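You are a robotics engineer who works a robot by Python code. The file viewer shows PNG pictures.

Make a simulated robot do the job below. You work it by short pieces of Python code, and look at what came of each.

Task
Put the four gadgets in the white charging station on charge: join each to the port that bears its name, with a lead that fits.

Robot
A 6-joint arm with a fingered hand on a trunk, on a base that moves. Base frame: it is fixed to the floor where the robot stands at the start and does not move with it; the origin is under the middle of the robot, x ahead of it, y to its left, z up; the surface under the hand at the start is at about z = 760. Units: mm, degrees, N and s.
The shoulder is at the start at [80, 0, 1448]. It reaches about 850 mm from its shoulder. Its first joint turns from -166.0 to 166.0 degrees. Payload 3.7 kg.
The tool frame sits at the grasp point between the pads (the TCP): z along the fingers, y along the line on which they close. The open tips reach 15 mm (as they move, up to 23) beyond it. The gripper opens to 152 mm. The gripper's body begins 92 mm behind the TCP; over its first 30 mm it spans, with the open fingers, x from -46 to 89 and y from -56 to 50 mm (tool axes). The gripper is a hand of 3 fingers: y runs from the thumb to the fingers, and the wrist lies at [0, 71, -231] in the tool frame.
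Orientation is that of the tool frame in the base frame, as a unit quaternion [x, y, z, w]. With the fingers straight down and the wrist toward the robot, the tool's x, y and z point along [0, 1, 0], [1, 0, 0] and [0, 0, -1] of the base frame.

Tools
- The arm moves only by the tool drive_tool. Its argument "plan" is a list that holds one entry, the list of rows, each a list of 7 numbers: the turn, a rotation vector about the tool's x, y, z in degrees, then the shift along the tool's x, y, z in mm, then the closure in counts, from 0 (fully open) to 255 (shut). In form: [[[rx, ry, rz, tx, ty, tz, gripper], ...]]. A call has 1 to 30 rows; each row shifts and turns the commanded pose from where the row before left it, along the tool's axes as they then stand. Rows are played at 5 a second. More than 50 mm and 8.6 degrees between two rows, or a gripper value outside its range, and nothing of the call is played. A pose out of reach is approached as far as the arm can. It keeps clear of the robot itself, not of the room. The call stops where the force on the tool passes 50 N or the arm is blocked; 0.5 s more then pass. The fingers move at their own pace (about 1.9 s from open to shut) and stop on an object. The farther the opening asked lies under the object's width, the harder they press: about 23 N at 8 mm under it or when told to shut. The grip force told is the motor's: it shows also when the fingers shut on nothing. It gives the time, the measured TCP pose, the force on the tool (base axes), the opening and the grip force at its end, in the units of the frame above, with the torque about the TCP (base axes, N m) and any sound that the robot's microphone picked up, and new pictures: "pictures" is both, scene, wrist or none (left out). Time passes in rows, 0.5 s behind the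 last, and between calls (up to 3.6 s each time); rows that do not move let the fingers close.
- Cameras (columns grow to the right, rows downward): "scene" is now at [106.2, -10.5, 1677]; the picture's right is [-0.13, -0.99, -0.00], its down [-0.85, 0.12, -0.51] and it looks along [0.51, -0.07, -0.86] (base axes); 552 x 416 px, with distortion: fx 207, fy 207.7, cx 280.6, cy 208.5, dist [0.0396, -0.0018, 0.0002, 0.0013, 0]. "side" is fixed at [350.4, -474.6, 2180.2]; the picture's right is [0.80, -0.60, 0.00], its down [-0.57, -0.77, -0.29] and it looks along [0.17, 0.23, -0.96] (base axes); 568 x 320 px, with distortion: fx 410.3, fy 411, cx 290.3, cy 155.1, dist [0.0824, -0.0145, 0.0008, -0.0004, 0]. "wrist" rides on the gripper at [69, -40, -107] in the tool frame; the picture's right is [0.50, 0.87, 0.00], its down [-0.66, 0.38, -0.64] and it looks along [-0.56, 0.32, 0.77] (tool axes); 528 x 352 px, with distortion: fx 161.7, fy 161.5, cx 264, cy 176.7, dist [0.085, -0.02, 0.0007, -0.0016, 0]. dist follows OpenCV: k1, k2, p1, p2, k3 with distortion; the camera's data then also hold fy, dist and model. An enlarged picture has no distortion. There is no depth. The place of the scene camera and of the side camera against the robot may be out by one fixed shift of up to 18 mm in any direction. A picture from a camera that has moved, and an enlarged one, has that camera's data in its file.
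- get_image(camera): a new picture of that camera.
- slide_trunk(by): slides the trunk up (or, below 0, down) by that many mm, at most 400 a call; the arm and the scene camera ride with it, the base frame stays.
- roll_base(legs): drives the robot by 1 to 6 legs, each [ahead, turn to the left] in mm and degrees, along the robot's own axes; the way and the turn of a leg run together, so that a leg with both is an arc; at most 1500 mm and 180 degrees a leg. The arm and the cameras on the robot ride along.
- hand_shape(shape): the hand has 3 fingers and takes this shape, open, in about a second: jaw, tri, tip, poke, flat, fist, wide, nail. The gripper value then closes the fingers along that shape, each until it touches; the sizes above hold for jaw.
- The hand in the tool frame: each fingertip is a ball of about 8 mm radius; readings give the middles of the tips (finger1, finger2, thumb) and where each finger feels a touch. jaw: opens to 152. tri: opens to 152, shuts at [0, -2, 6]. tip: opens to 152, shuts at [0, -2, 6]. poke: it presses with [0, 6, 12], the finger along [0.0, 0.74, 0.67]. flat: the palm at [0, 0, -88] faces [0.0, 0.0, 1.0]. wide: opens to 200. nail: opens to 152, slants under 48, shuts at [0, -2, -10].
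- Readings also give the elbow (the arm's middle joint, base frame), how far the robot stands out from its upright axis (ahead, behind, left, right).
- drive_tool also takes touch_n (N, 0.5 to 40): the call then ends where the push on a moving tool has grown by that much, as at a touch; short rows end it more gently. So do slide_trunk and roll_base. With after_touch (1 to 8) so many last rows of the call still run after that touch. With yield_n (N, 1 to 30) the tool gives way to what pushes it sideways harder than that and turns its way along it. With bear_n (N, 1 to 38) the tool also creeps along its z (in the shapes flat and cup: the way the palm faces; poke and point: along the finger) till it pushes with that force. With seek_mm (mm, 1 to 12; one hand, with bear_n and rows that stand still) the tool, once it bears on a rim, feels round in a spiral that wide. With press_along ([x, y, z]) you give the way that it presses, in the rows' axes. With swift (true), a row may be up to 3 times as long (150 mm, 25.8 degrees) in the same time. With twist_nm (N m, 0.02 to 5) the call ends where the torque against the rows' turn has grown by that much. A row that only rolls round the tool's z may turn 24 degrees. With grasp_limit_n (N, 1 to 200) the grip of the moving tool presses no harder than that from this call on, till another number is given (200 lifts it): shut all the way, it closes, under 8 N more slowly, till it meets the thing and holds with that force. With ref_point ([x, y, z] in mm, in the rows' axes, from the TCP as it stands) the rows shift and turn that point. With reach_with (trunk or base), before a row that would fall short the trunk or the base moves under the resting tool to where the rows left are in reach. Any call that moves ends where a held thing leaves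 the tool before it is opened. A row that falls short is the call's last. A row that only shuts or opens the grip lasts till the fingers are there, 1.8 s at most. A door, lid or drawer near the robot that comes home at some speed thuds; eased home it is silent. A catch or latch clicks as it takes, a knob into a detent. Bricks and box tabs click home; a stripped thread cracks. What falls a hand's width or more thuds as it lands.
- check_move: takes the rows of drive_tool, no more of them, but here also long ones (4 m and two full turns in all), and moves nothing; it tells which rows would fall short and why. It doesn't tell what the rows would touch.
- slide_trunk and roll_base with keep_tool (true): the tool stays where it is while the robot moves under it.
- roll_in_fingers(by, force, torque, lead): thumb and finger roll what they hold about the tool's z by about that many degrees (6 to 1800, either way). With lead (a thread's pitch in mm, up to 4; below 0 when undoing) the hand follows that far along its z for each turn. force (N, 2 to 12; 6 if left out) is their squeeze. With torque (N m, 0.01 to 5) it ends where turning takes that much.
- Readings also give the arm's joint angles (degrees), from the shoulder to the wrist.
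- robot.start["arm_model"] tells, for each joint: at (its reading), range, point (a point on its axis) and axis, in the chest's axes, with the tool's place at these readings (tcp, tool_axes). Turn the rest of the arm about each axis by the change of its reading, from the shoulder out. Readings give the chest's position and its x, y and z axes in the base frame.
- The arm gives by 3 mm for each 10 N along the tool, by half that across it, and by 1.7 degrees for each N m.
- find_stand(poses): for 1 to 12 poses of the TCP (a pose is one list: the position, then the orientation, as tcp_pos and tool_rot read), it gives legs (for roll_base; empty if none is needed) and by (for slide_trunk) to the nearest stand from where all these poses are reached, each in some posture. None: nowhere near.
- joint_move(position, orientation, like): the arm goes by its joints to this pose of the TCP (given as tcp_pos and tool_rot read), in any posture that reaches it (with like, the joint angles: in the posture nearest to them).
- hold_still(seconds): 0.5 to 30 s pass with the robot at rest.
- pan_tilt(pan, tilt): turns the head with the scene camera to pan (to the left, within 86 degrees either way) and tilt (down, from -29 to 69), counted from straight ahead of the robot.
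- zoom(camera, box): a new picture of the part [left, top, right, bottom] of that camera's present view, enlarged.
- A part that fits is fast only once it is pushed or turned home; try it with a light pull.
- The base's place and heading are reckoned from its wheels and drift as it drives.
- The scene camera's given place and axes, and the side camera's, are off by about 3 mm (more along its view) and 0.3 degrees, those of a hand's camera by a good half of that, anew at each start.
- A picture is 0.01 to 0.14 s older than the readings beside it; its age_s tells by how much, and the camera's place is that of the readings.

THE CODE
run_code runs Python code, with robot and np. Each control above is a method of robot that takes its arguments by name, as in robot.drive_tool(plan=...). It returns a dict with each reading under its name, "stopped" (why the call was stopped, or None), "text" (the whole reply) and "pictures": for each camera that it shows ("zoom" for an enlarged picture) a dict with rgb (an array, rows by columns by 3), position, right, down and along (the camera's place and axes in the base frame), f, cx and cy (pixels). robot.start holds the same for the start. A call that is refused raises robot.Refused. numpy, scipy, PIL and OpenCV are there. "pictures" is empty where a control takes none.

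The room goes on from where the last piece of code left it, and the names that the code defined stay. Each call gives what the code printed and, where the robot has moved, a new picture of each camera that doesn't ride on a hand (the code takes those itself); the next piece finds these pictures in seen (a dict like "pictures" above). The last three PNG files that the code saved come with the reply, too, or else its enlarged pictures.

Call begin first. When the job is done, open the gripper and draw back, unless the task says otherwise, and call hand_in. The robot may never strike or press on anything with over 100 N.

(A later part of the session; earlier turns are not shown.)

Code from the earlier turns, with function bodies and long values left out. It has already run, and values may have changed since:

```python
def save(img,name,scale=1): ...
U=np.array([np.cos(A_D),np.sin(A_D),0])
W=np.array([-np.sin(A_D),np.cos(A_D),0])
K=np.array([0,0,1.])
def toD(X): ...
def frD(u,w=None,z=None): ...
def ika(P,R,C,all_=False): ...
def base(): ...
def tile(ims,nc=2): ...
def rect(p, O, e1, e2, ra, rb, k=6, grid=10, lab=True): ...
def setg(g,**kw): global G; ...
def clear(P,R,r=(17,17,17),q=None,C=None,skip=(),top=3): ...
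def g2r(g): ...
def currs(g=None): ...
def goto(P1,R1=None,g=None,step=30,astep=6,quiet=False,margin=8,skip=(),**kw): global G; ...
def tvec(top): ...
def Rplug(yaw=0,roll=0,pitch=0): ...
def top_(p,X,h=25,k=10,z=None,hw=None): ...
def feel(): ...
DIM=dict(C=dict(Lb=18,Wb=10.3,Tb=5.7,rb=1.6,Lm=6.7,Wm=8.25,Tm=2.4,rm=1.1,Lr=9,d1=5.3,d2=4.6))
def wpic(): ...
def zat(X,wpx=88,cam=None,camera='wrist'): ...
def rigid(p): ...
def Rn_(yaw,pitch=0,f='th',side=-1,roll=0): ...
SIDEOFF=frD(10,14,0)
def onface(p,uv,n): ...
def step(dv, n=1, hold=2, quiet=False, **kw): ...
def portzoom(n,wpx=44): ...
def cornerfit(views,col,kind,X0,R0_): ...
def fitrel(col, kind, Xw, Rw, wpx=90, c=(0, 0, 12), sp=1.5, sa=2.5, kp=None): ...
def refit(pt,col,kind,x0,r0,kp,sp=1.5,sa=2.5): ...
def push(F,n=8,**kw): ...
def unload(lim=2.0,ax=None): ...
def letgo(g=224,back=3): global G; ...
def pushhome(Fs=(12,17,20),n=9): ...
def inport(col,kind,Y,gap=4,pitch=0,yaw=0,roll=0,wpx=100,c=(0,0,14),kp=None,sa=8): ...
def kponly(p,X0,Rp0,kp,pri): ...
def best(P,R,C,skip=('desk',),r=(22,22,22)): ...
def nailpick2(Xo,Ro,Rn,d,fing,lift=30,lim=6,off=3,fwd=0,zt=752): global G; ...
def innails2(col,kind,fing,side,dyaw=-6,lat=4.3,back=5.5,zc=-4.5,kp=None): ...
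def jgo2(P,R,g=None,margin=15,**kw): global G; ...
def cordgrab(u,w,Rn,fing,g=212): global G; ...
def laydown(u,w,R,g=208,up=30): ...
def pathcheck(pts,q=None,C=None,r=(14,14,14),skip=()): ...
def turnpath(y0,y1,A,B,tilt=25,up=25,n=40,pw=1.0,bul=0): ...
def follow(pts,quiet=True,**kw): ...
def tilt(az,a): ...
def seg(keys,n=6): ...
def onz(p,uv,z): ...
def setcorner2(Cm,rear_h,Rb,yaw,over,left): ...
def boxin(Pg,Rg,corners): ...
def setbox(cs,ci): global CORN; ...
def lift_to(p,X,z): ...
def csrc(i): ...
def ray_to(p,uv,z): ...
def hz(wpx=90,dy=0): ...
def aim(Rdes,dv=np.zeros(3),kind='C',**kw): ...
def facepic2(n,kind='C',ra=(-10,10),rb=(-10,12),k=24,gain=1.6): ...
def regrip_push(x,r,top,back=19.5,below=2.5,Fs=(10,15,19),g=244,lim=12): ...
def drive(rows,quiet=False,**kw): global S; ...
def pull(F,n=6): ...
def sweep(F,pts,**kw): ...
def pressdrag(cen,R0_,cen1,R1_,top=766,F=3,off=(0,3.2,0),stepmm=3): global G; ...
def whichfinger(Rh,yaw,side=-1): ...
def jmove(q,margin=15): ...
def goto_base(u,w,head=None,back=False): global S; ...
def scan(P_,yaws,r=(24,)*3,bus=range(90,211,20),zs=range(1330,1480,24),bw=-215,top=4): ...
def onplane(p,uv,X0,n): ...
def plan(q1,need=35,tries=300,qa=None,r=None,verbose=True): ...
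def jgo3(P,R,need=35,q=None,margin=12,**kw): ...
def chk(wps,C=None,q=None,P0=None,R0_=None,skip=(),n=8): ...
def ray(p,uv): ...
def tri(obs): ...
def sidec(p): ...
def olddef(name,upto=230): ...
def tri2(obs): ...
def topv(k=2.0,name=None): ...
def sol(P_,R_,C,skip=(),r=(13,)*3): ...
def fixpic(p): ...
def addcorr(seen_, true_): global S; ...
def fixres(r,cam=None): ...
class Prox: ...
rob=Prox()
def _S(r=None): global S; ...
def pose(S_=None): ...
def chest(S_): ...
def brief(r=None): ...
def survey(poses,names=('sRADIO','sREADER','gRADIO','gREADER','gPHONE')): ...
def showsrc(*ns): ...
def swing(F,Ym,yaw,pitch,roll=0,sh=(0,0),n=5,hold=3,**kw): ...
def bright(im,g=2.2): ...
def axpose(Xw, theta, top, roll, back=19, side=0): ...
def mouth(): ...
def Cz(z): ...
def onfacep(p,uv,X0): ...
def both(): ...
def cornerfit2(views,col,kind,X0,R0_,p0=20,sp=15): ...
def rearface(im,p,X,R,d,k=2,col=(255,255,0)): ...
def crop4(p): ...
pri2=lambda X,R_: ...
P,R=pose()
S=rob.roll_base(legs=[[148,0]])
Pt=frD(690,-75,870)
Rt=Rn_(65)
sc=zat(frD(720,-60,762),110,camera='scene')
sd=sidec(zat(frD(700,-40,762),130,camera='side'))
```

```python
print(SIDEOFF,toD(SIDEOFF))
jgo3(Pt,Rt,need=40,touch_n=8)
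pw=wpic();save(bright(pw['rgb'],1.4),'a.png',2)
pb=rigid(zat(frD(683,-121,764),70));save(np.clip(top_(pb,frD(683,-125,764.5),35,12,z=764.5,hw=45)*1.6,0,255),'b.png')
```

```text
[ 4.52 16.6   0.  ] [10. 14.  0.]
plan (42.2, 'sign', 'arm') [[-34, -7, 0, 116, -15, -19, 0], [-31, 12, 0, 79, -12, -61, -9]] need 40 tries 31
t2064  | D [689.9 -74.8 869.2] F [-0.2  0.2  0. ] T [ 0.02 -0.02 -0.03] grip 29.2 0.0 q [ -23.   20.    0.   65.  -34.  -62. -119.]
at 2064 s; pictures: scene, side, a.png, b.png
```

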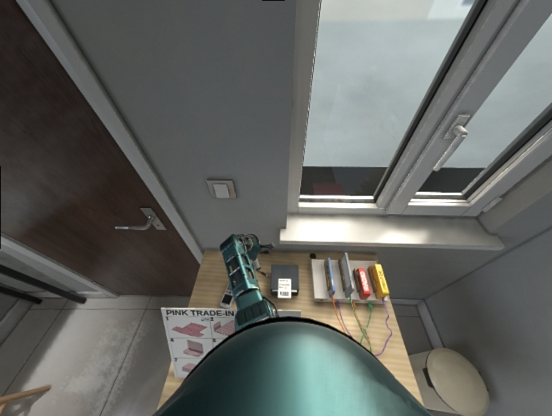

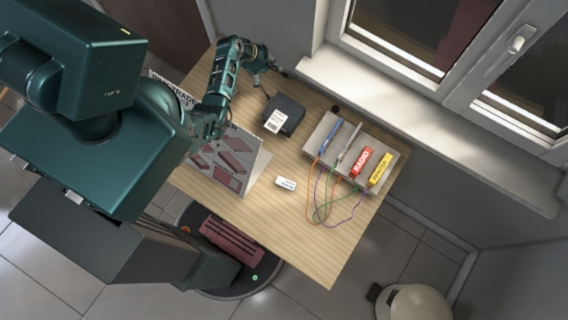

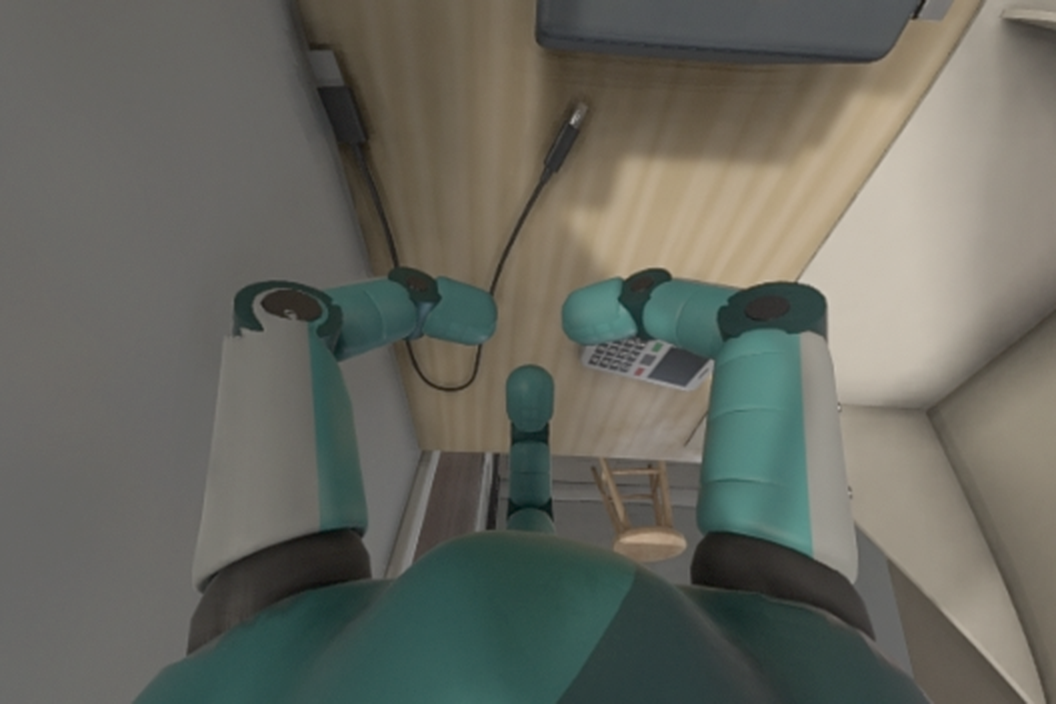

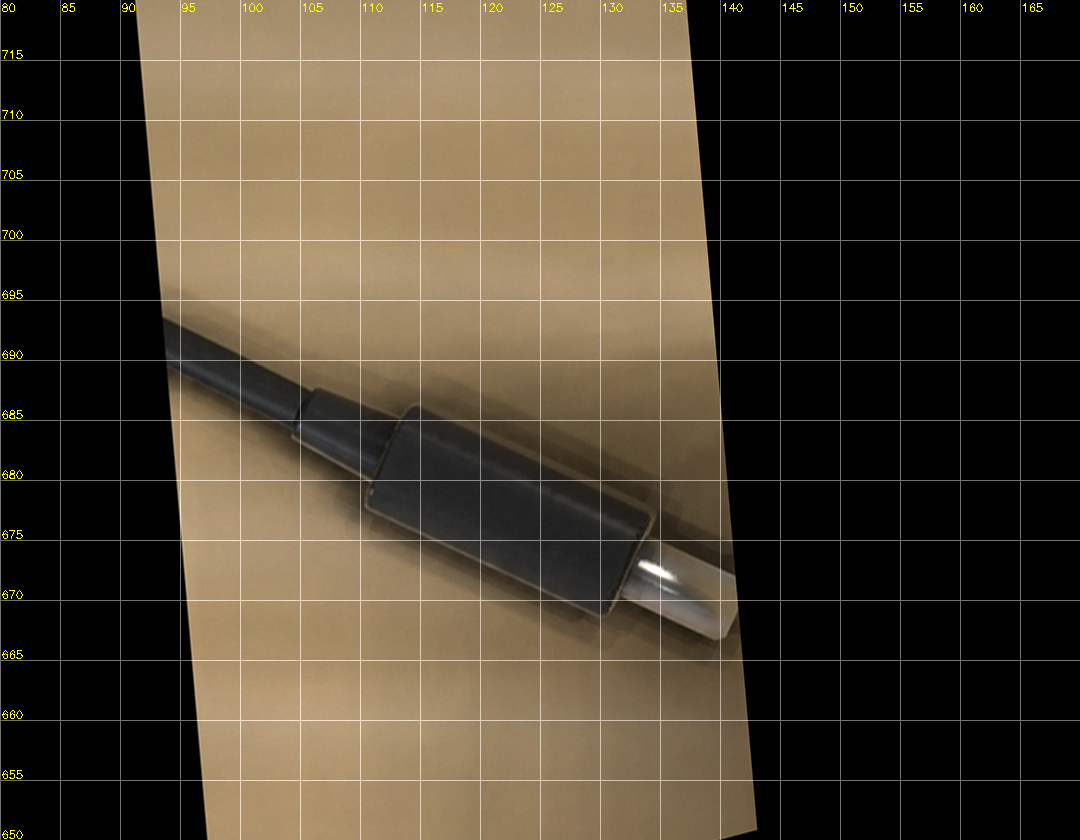

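```python
pr=rigid(pw)
print('cam',toD(pr['position']).round(1))
for z in (760,830,838):
    print(z,[toD(onz(pr,np.array(uv)/2,z)).round(1).tolist() for uv in ((545,42),(700,60),(880,60))])
pz=rigid(zat(frD(690,-162,800),150));save(bright(pz['rgb'],1.6),'a.png',2)
DIM['B']=dB={'Lb':22,'Wb':9.5,'Tb':9.5,'rb':4.7,'Lm':9.5,'Wm':5.5,'Tm':5.5,'rm':2.7,'Lr':9,'d1':5.7,'d2':4.7,'re':.7}
SHAPE='nail'
for w_ in (-110,-114,-118):
  for a in (0,4,8):
    for r_ in (15,20):
        P_=frD(682+(w_+112.5)*.45,w_,757);R_=tilt(260,a)@Rn_(65.8)
        C=Cz(1434)
        print(w_,a,r_,[(round(m_),int(q[3]),clear(P_,R_,(r_,)*3,q,C,('desk',))[:3]) for q,m_ in ika(P_,R_,C) if abs(q[0])<100 and q[5]<0][:1])
SHAPE=None
print(S['fingertips'],g2r(205),g2r(215))
```

```text
cam [ 697.9 -152.   976.7]
760 [[690.8, -161.3, 760.0], [616.0, -160.7, 760.0], [531.8, -165.9, 760.0]]
830 [[693.1, -158.3, 830.0], [642.4, -157.9, 830.0], [585.4, -161.4, 830.0]]
838 [[693.4, -158.0, 838.0], [645.5, -157.6, 838.0], [591.6, -160.9, 838.0]]
-110 0 15 [(38, 39, [(5.0, 'lp', 'f1'), (9.5, 'sign', 'arm'), (41.8, 'mobile', 'f2')])]
-110 0 20 [(38, 39, [(3.1, 'lp', 'f1'), (9.5, 'sign', 'arm'), (39.8, 'mobile', 'f2')])]
-110 4 15 [(31, 33, [(8.0, 'lp', 'f1'), (19.9, 'sign', 'arm'), (38.5, 'mobile', 'f2')])]
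-110 4 20 [(31, 33, [(6.2, 'lp', 'f1'), (19.9, 'sign', 'arm'), (36.4, 'mobile', 'f2')])]
-110 8 15 [(18, 19, [(11.2, 'lp', 'f1'), (35.7, 'mobile', 'f2'), (41.4, 'sign', 'arm')])]
-110 8 20 [(18, 19, [(9.4, 'lp', 'f1'), (33.4, 'mobile', 'f2'), (41.4, 'sign', 'arm')])]
-114 0 15 [(40, 41, [(1.0, 'lp', 'f1'), (6.4, 'sign', 'arm'), (43.9, 'mobile', 'f2')])]
-114 0 20 [(40, 41, [(-0.9, 'lp', 'f1'), (6.4, 'sign', 'arm'), (41.7, 'mobile', 'f2')])]
-114 4 15 [(34, 35, [(4.0, 'lp', 'f1'), (15.7, 'sign', 'arm'), (40.5, 'mobile', 'f2')])]
-114 4 20 [(34, 35, [(2.2, 'lp', 'f1'), (15.7, 'sign', 'arm'), (38.2, 'mobile', 'f2')])]
-114 8 15 [(23, 25, [(7.2, 'lp', 'f1'), (31.8, 'sign', 'arm'), (37.6, 'mobile', 'f2')])]
-114 8 20 [(23, 25, [(5.4, 'lp', 'f1'), (31.8, 'sign', 'arm'), (35.1, 'mobile', 'f2')])]
-118 0 15 [(41, 43, [(-3.0, 'lp', 'f1'), (3.6, 'sign', 'arm'), (46.2, 'mobile', 'f2')])]
-118 0 20 [(41, 43, [(-4.9, 'lp', 'f1'), (3.6, 'sign', 'arm'), (44.0, 'mobile', 'f2')])]
-118 4 15 [(36, 37, [(-0.0, 'lp', 'f1'), (11.9, 'sign', 'arm'), (42.8, 'mobile', 'f2')])]
-118 4 20 [(36, 37, [(-1.8, 'lp', 'f1'), (11.9, 'sign', 'arm'), (40.3, 'mobile', 'f2')])]
-118 8 15 [(27, 28, [(3.2, 'lp', 'f1'), (25.3, 'sign', 'arm'), (39.8, 'mobile', 'f2')])]
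-118 8 20 [(27, 28, [(1.4, 'lp', 'f1'), (25.3, 'sign', 'arm'), (37.2, 'mobile', 'f2')])]
[[20.0, 10.9, -9.1], [-20.2, 11.0, -10.4], [0.1, -21.7, -9.9]] 22.901960784313726 19.92156862745098
at 2064 s; pictures: a.png
```

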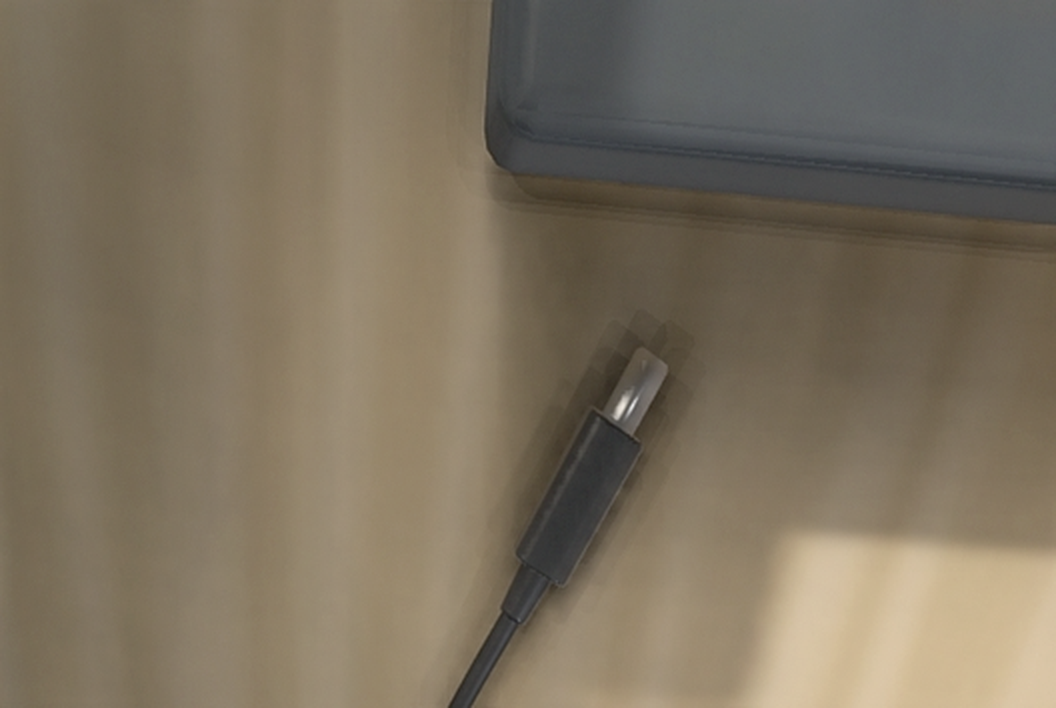

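```python
setg(215)
Xo=frD(673,-132.5,764.7);Ro=Rplug(245.8)
Rn=tilt(260,4)@Rn_(65.8)
Pg=Xo-17.5*Ro[:,0]-3*(Rn@tvec('th'));print(toD(Pg))
P_=Pg+12*W;P_[2]=845
goto(P_,Rn,step=8,quiet=True,margin=5)
P_[2]=798;goto(P_,Rn,step=6,margin=5,touch_n=3)
print(clear(*pose(),currs(),np.array(S['joint angles']),chest(S),('desk',))[:4],S['chest position'])
pb=rigid(zat(frD(678,-121,764),100));save(np.clip(top_(pb,frD(680,-120,764.5),25,14,z=764.7,hw=35)*1.6,0,255),'b.png')
save(bright(wpic()['rgb'],1.4),'a.png',2)
save(zat(frD(660,-150,830),90,camera='scene')['rgb'],'c.png',1.5)
```

```text
[ 677.44 -115.31  764.65]
t2068  | D [ 676.2 -103.7  798.5] F [ 0.4  0.2 -0.4] T [-0.01  0.04 -0.05] grip 23.3 0.0 q [ -22.   24.    0.   41.  -45.  -48. -107.] 
[(13.7, 'lp', 'f1'), (35.3, 'sill', 'cam'), (37.6, 'sign', 'arm')] [242.92070729438765, -147.04106542277282, 1466.2]
at 2069 s; pictures: scene, side, b.png, a.png, c.png
```

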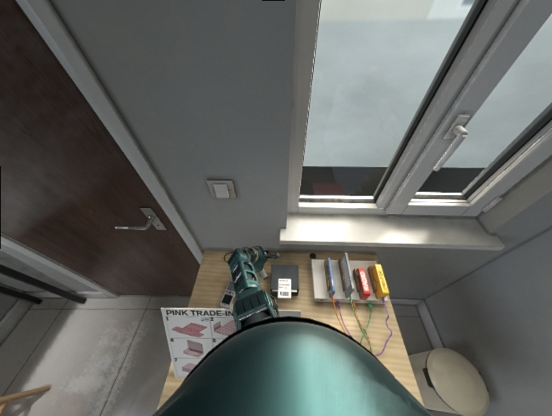

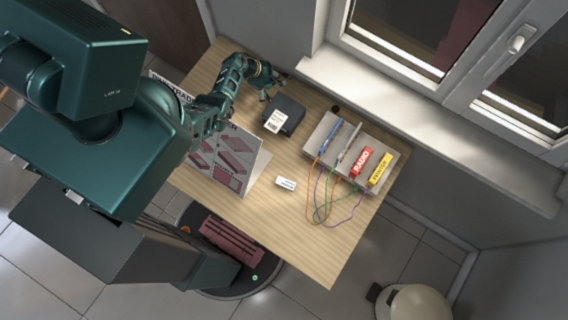

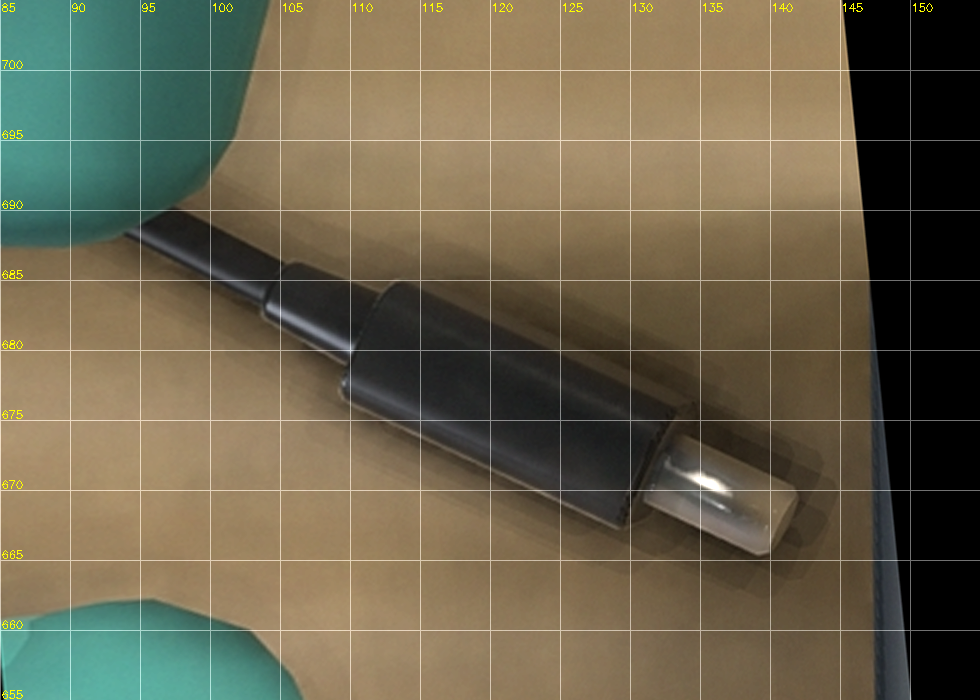

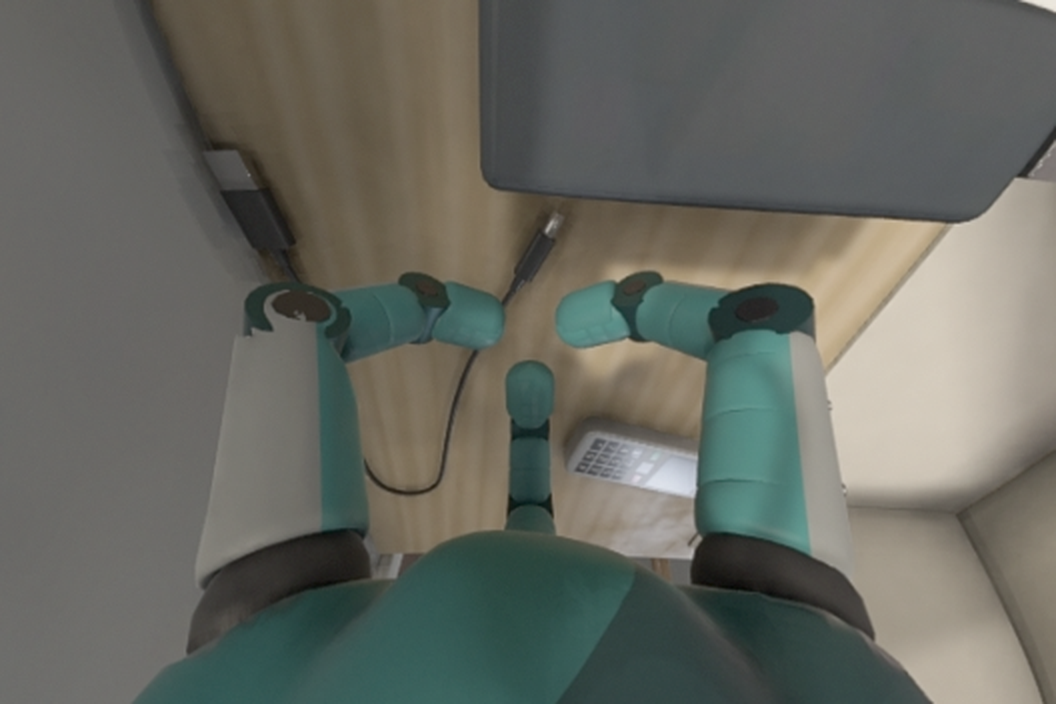

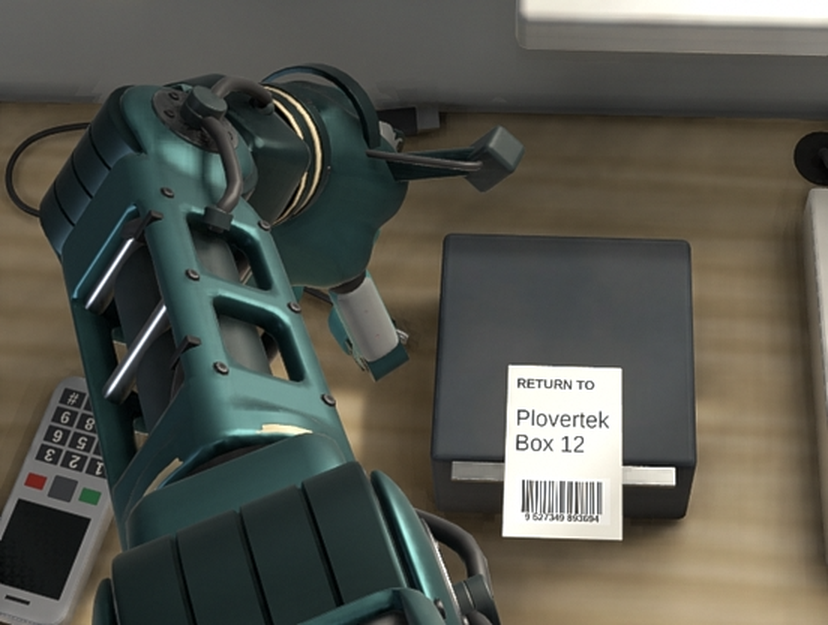

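```python
P_=frD(676.6,-113.8,798)
goto(P_,Rn,step=2.5,margin=0,touch_n=2)
S=rob.slide_trunk(by=-27,touch_n=2);brief();print(S['chest position'])
print(clear(*pose(),currs(),np.array(S['joint angles']),chest(S),('desk',))[:4])
save(bright(hz(130)['rgb'],1.4),'a.png',2)
save(zat(frD(640,-150,830),60,camera='scene')['rgb'],'c.png',1.5)
```

```text
t2070  | D [ 677.9 -113.   796.6] F [-0.3 -0.1  0.1] T [ 0.01 -0.01 -0.03] grip 23.3 0.1 q [ -21.   22.    0.   44.  -45.  -47. -108.] 
t2072  | D [ 676.4 -113.3  770.1] F [ 0.7  0.5 -0.7] T [-0.02  0.02  0.01] grip 23.3 0.0 q [ -21.   22.    0.   44.  -45.  -47. -108.] 
[243.31845821004646, -147.24550174315783, 1438.1]
[(2.6, 'lp', 'f1'), (10.2, 'sign', 'arm'), (40.0, 'sill', 'cam')]
at 2072 s; pictures: scene, side, a.png, c.png
```

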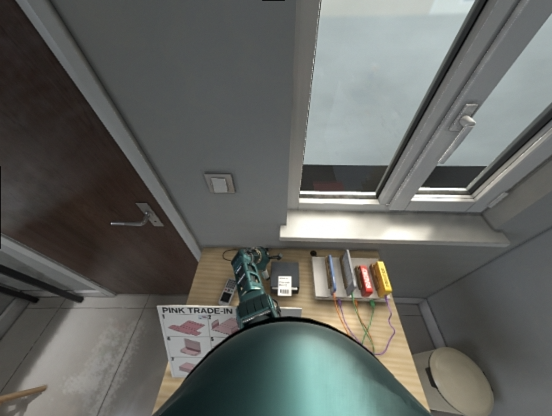

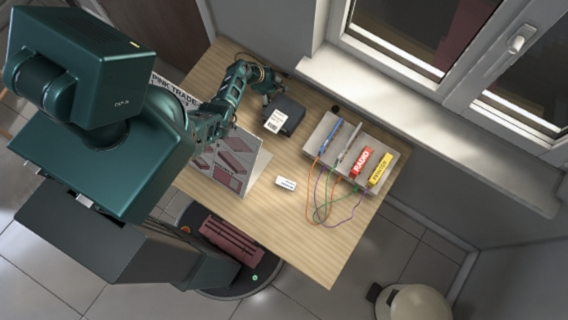

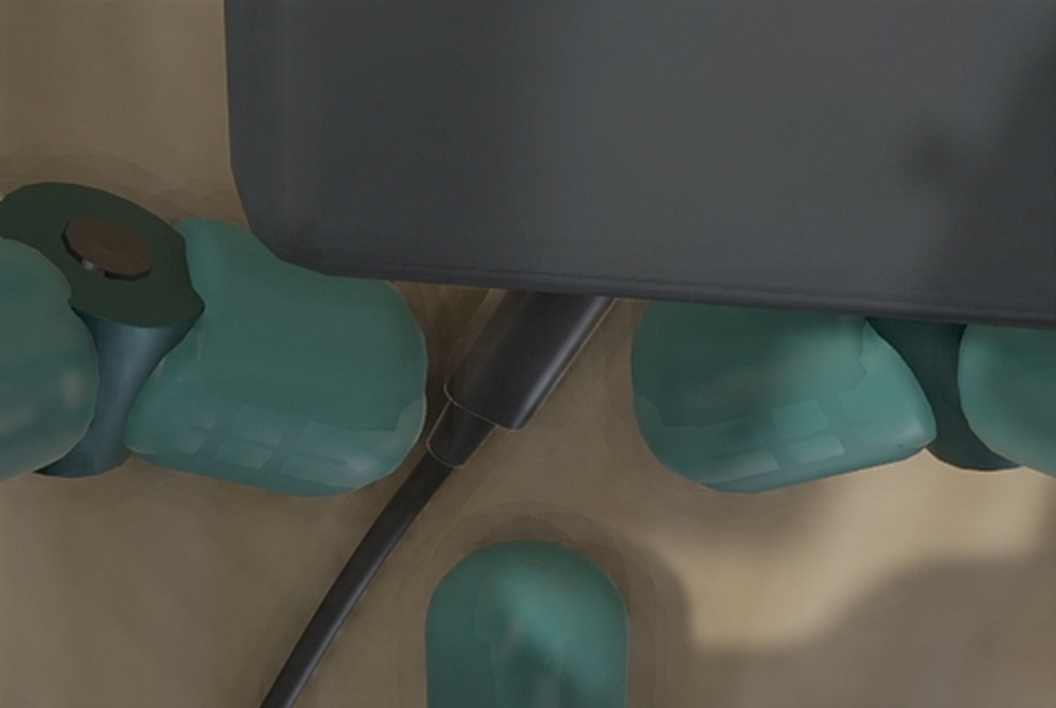

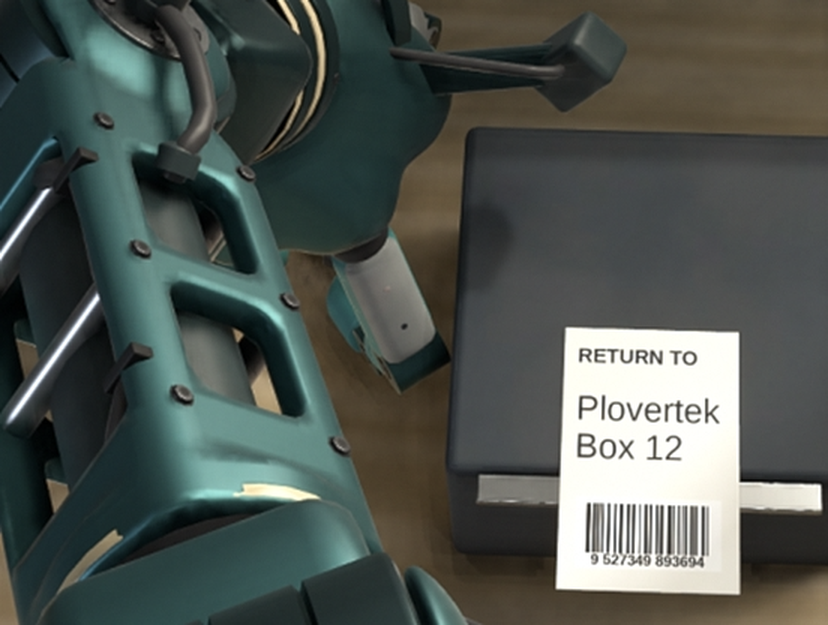

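```python
step(-17*K,12,0,touch_n=2.5);feel()
i0=hz(130)['rgb']
G=255;drive([[0,0,0,0,0,0,G]]*10,True,grasp_limit_n=6,bear_n=3);feel()
i1=hz(130)['rgb']
step(8*K,3,0,True)
step(30*toD(np.zeros(3))+frD(8,25,6)-frD(0,0,0),5,2);feel()
save(bright(tile([i0,i1,hz(130)['rgb']]),1.5),'a.png',1.3)
```

```text
t2075 STOP: stopped in row 11: the force on the tool changed by as much as was ask | D [ 679.3 -114.2  759.7] F [-0.1  0.4  0.4] T [0.05 0.03 0.  ] grip 23.9 0.0 q [ -21.   25.    0.   36.  -48.  -43. -103.] 
tips [[17.2, 10.1, -9.5], [-17.0, 10.2, -11.0], [-0.1, -20.2, -9.4]] touch [None, [-17.1, 10.4, -2.0], None]
  tipsD [[663.1, -125.1, 770.0], [677.0, -93.9, 769.5], [697.8, -121.8, 769.5]]  touchD [None, [676.8, -94.3, 760.5], None]
tips [[11.0, 5.5, -11.1], [-1.9, 0.7, -10.6], [0.1, -13.6, -11.6]] touch [None, None, [-1.5, -8.3, -6.6]]
  tipsD [[668.4, -120.3, 769.1], [678.0, -110.6, 768.0], [690.2, -118.2, 769.4]]  touchD [None, None, [686.0, -114.9, 764.2]]
t2080  | D [684.2 -89.5 770.7] F [-0.5  0.5  0.5] T [ 0.01 -0.01  0.  ] grip 4.8 2.7 q [ -24.   28.    0.   34.  -48.  -46. -102.] mean F [ 0.3  0.7 -0.4]
tips [[11.1, 7.0, -10.3], [-1.6, 0.9, -9.8], [0.1, -14.1, -10.5]] touch [None, None, [2.0, -7.6, -7.0]]
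  tipsD [[673.4, -96.1, 781.5], [684.1, -87.1, 780.4], [697.1, -94.8, 781.4]]  touchD [None, None, [690.4, -94.1, 777.9]]
at 2080 s; pictures: scene, side, a.png
```

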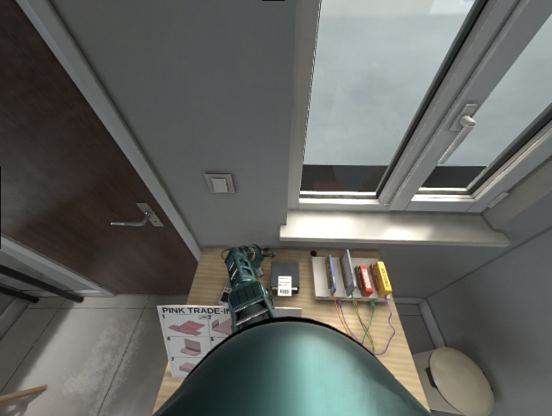

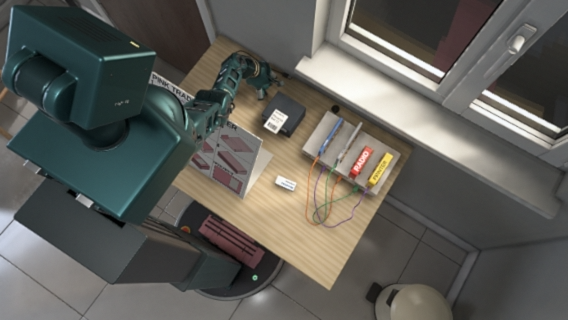

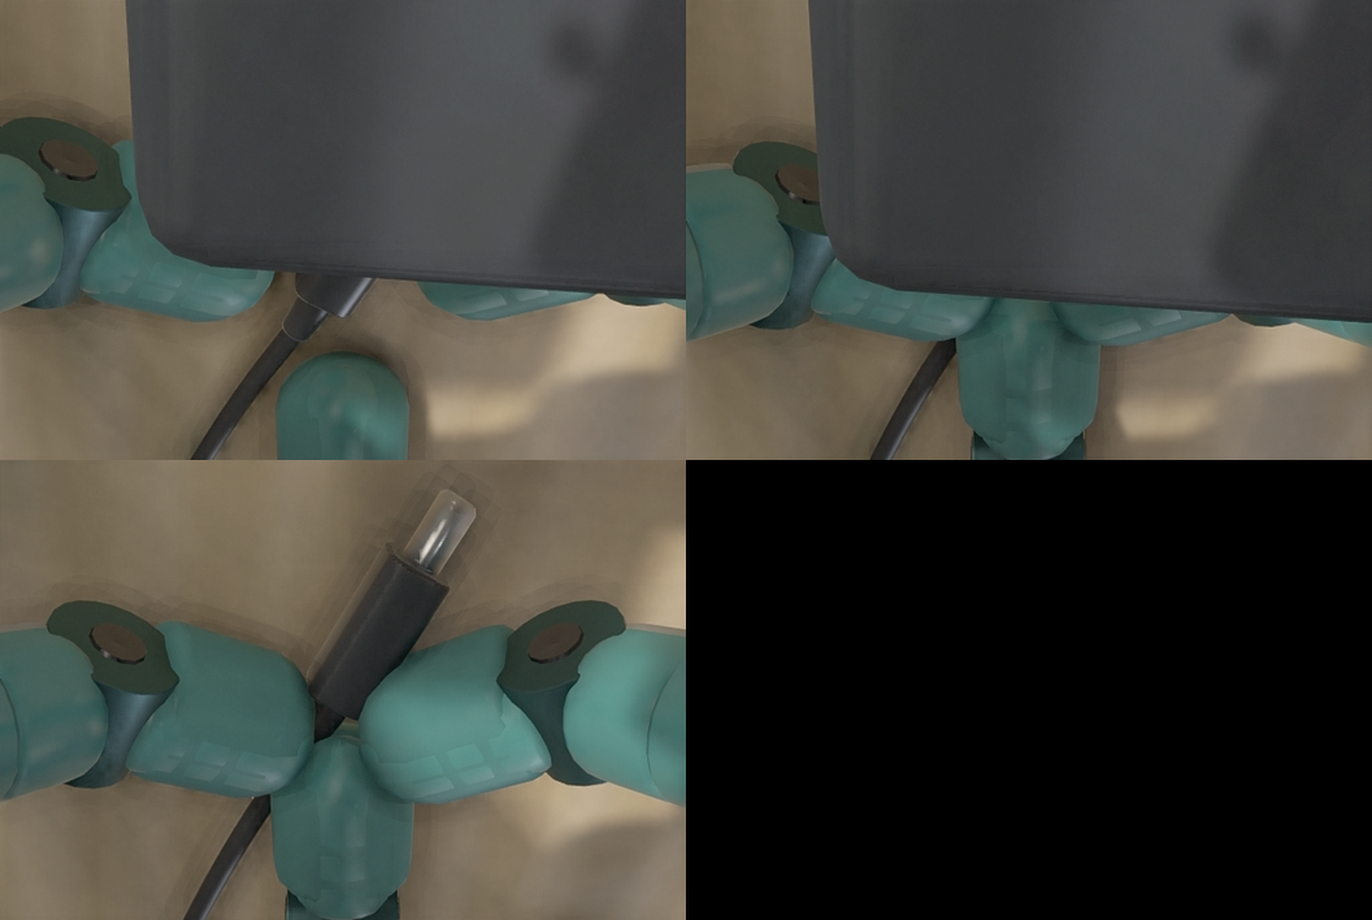

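```python
step(-14*K,9,0,touch_n=1.5)
setg(212,grasp_limit_n=200);drive([[0,0,0,0,0,0,G]]*3,True)
step(8*K,3,0,True);step(24*K,3,2)
pb=rigid(zat(frD(680,-103,764),100));save(np.clip(top_(pb,frD(680,-100,764.5),25,14,z=764.7,hw=35)*1.6,0,255),'b.png')
save(bright(wpic()['rgb'],1.4),'a.png',2)
```

```text
t2083 STOP: stopped in row 9: the force on the tool changed by as much as was aske | D [684.7 -87.7 758.3] F [-0.1 -0.1  0.6] T [-0.02  0.02 -0.02] grip 4.5 5.2 q [-23.  36.   0.  15. -58. -38. -89.] 
t2087  | D [683.6 -89.8 789.4] F [ 0.2 -0.2 -0.2] T [0.06 0.02 0.02] grip 26.0 0.0 q [ -23.   24.    0.   46.  -42.  -51. -110.] mean F [-0.3  0.1 -0.2]
at 2087 s; pictures: scene, side, b.png, a.png
```

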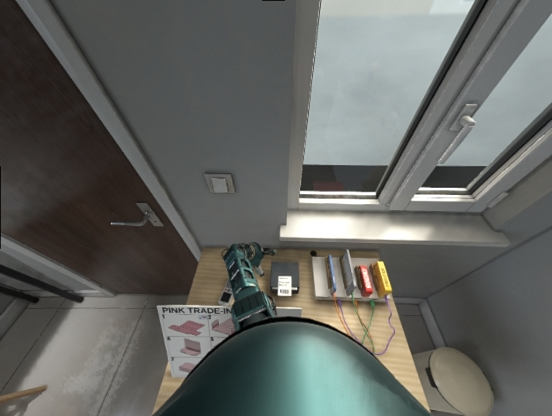

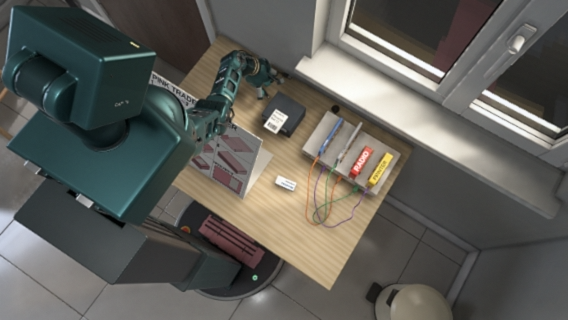

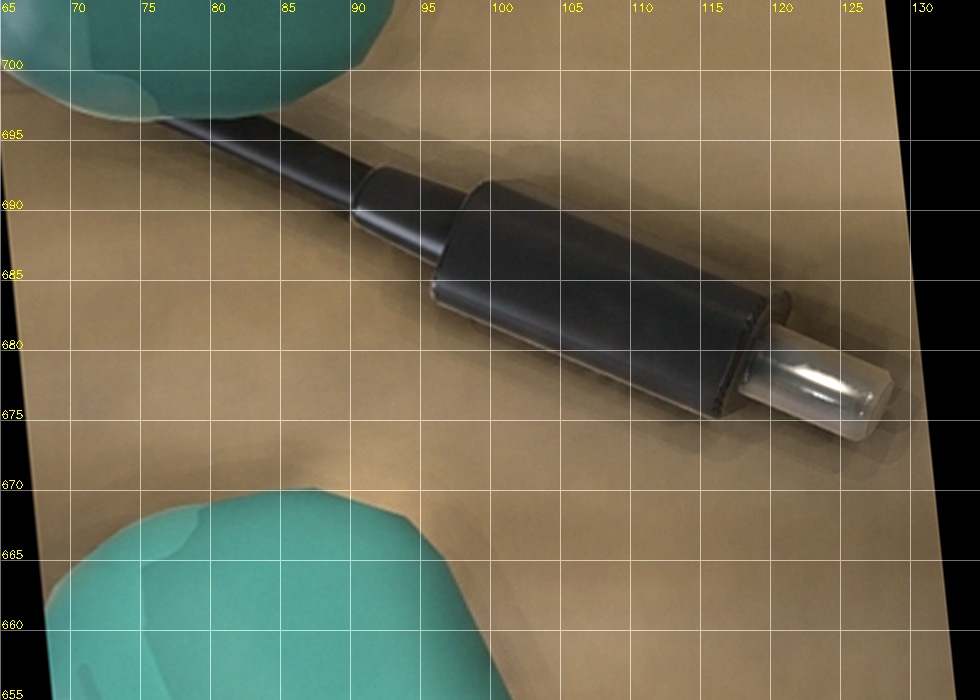

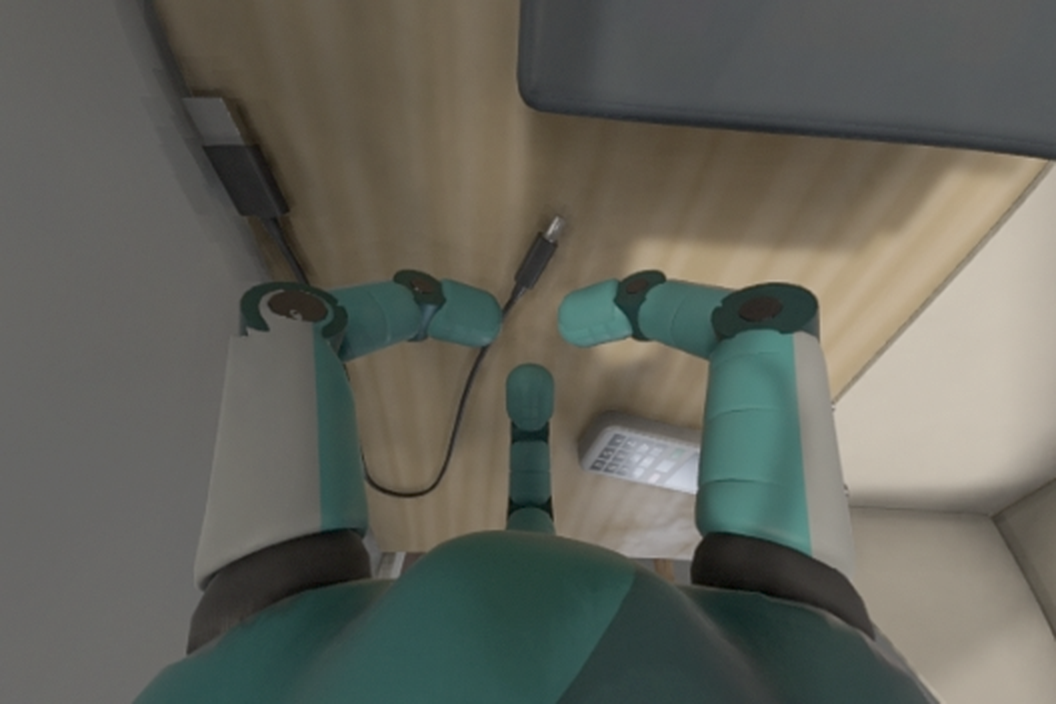

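```python
Xo=frD(680,-118.7,764.7);Ro=Rplug(248.7)
Rn=tilt(260,1.5)@Rn_(68.7)
Pg=Xo-11*Ro[:,0]-3*(Rn@tvec('th'));Pg[2]=757;print(toD(Pg))
print([(q.round(),round(m_),clear(Pg,Rn,currs(),q,chest(S),('desk',))[:3]) for q,m_ in ika(Pg,Rn,chest(S)) if q[5]<0])
P_=Pg.copy();P_[2]=785;goto(P_,Rn,step=3,margin=0,touch_n=2,quiet=True)
P_[2]=769;goto(P_,Rn,step=3,margin=0,touch_n=2,skip=('desk',))
step(-15*K,11,0,touch_n=2.5);feel()
i0=hz(130)['rgb']
G=255;drive([[0,0,0,0,0,0,G]]*10,True,grasp_limit_n=7,bear_n=3);feel()
i1=hz(130)['rgb']
step(8*K,3,0,True)
step(frD(4,15,30)-frD(0,0,0),5,2);feel()
save(bright(tile([i0,i1,hz(130)['rgb']]),1.5),'a.png',1.3)
```

```text
[ 681.2  -107.36  757.  ]
[(array([ -20.,   24.,    0.,   37.,  -45.,  -40., -108.]), 35, [(4.0, 'lp', 'f1'), (13.9, 'sign', 'arm'), (33.3, 'mobile', 'f2')]), (array([160., -57.,   0.,  37.,  69., -29., -31.]), 4, [(4.0, 'lp', 'f1'), (33.3, 'mobile', 'f2'), (44.0, 'sill', 'cam')])]
t2090  | D [ 682.  -109.   770.4] F [0. 0. 0.] T [ 0.01 -0.   -0.02] grip 26.0 0.0 q [ -19.   22.    0.   45.  -40.  -43. -114.] 
t2093 STOP: stopped in row 10: the force on the tool changed by as much as was ask | D [ 681.7 -108.4  759.4] F [ 0.7 -0.1  0.5] T [ 0.02 -0.02  0.  ] grip 26.0 0.1 q [ -19.   24.    0.   38.  -44.  -40. -109.] 
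tips [[17.6, 11.1, -9.3], [-17.8, 11.4, -9.2], [-0.7, -21.2, -9.9]] touch [None, [-17.6, 11.1, -1.8], None]
  tipsD [[665.1, -120.7, 769.0], [677.5, -87.5, 768.3], [701.8, -115.1, 769.3]]  touchD [None, [677.6, -88.0, 760.9], None]
tips [[10.9, 6.6, -11.7], [-11.1, 5.8, -10.9], [-0.8, -15.3, -10.6]] touch [[8.3, 1.5, -9.1], [-10.7, 0.7, -6.8], [0.1, -10.7, -8.7]]
  tipsD [[672.4, -117.8, 768.9], [681.0, -97.5, 767.7], [697.1, -114.7, 767.6]]  touchD [[678.1, -117.2, 766.3], [685.6, -99.8, 763.6], [692.4, -113.9, 765.7]]
t2099  | D [685.6 -93.3 794.9] F [-0.6  0.5  0.2] T [0.03 0.03 0.01] grip 12.7 7.0 q [ -21.   21.    0.   53.  -37.  -49. -118.] mean F [-0.1  0.2  0.1]
tips [[10.9, 5.2, -9.8], [-11.1, 5.8, -10.9], [-0.3, -16.8, -11.3]] touch [[9.0, -0.7, -8.8], [-9.2, -0.8, -8.0], [-0.3, -10.2, -9.9]]
  tipsD [[676.9, -101.4, 804.9], [684.2, -80.6, 805.6], [701.4, -98.8, 806.2]]  touchD [[683.1, -101.8, 803.9], [689.7, -84.8, 802.7], [695.3, -96.5, 804.8]]
at 2099 s; pictures: scene, side, a.png
```

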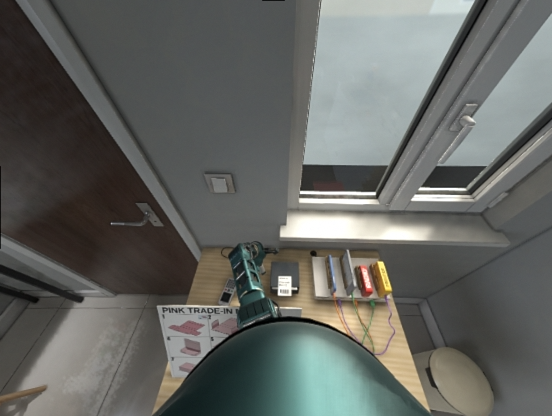

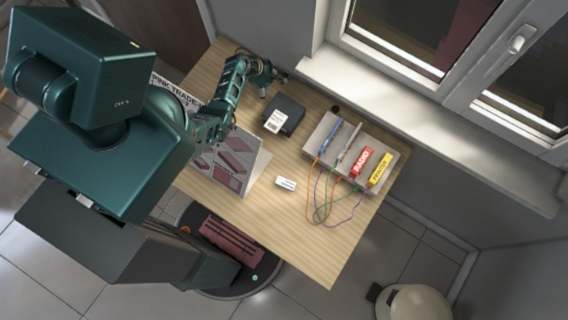

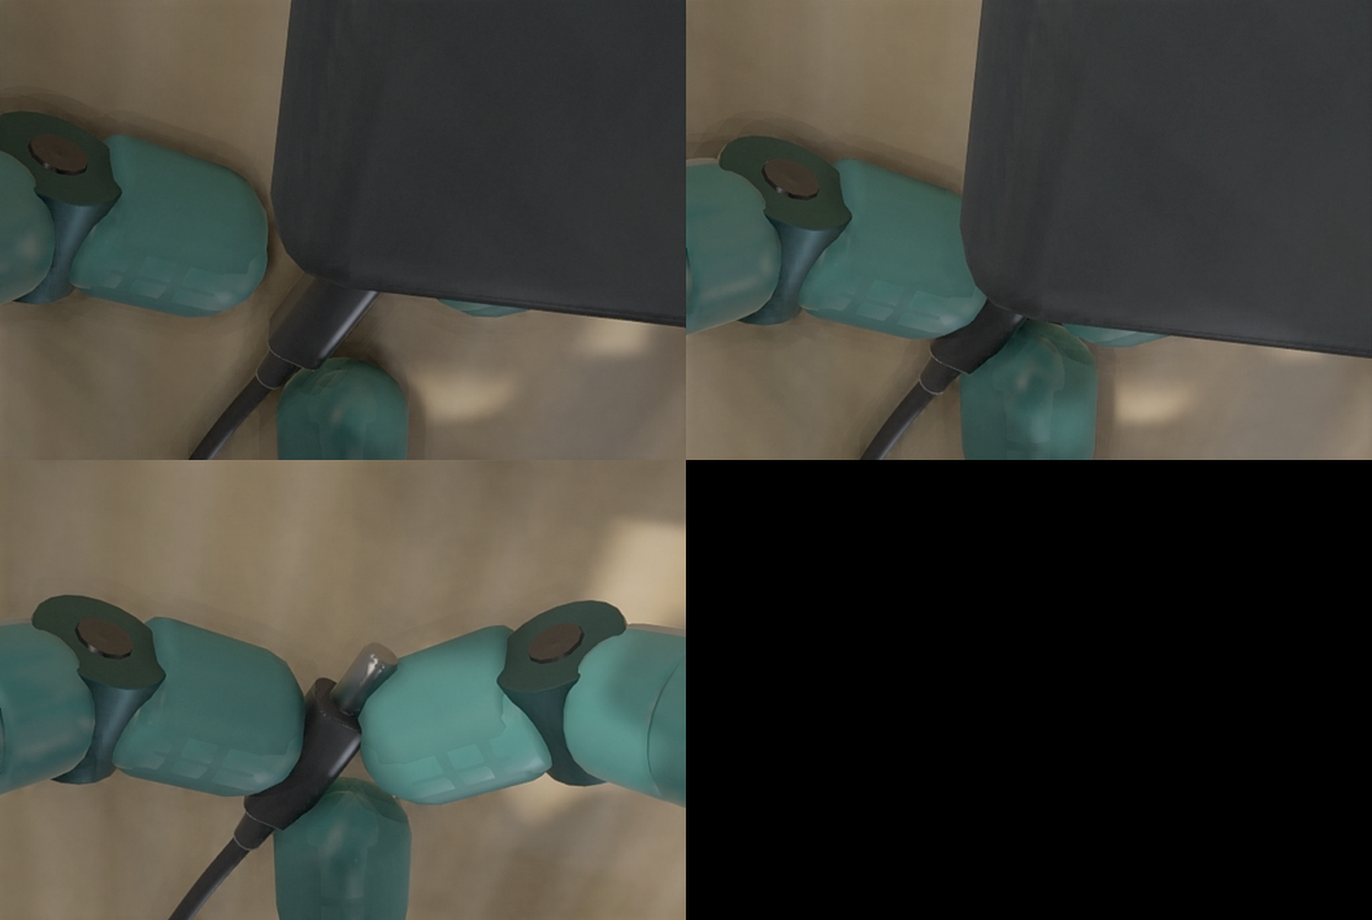

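```python
S=rob.slide_trunk(by=1465-S['chest position'][2]);brief()
Rg=Rn_(68)
wps=[(frD(682,-70,900),tilt(15,4)@Rg),(frD(675,-65,980),tilt(15,14)@Rg),(frD(660,-70,1090),tilt(15,32)@Rg),(frD(650,-75,1200),tilt(15,50)@Rg)]
chk(wps)
```

```text
t2100  | D [684.7 -93.5 821.7] F [ 0.6 -0.7 -0.7] T [ 0.   -0.02 -0.01] grip 12.9 6.8 q [ -21.   21.    0.   53.  -37.  -49. -118.] 
[682. -70. 900.] [ -24   15    0   79  -33  -64 -124] m 48 jump 5 (30.0, 'sill', 'cam')
[675. -65. 980.] [ -27    9    0  101  -35  -71 -126] m 44 jump 3 (58.0, 'sign', 'arm')
[ 660.  -70. 1090.] [ -31    1    0  126  -41  -72 -125] m 21 jump 4 (76.9, 'wall', 'th')
[ 650.  -75. 1200.] [ -34   -1    0  142  -48  -68 -124] m 5 jump 2 (95.2, 'switch', 'th')
at 2100 s; pictures: scene, side
```

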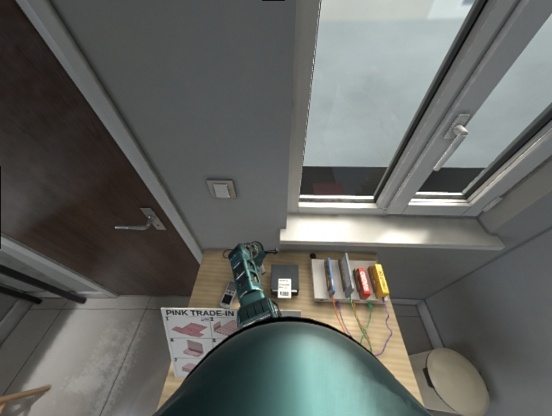

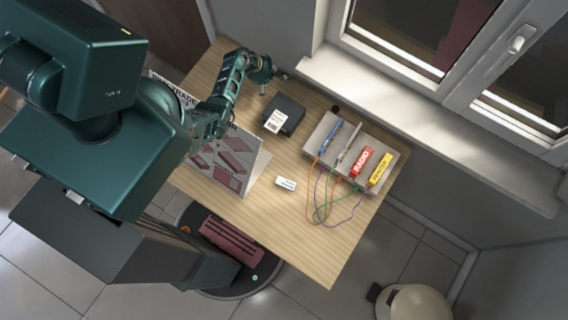

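```python
ims=[]
for P_,R_ in wps[:3]:
    goto(P_,R_,step=16,astep=4,quiet=True);ims.append(hz(130)['rgb']);print(S['touch'])
S=rob.hold_still(seconds=1);brief()
ims.append(wpic()['rgb'])
save(bright(tile(ims),1.4),'a.png',1.3)
save(zat(frD(720,-50,850),150,camera='side')['rgb'],'b.png',2)
```

```text
[[8.9, -0.2, -8.9], [-10.2, -1.4, -6.9], [-0.3, -9.5, -9.9]]
[[8.8, -0.5, -9.2], [-10.3, -0.5, -7.2], [-0.1, -10.3, -10.4]]
[[8.6, -1.0, -9.1], [-8.9, -0.6, -6.7], [-0.2, -10.3, -9.5]]
t2107  | D [ 660.6  -69.5 1092.1] F [-0.  -0.1 -0.4] T [-0.02 -0.    0.02] grip 13.2 6.7 q [ -31.    1.    0.  126.  -41.  -72. -126.] mean F [ 0.1 -0.3  0.3]
at 2108 s; pictures: scene, side, a.png, b.png
```

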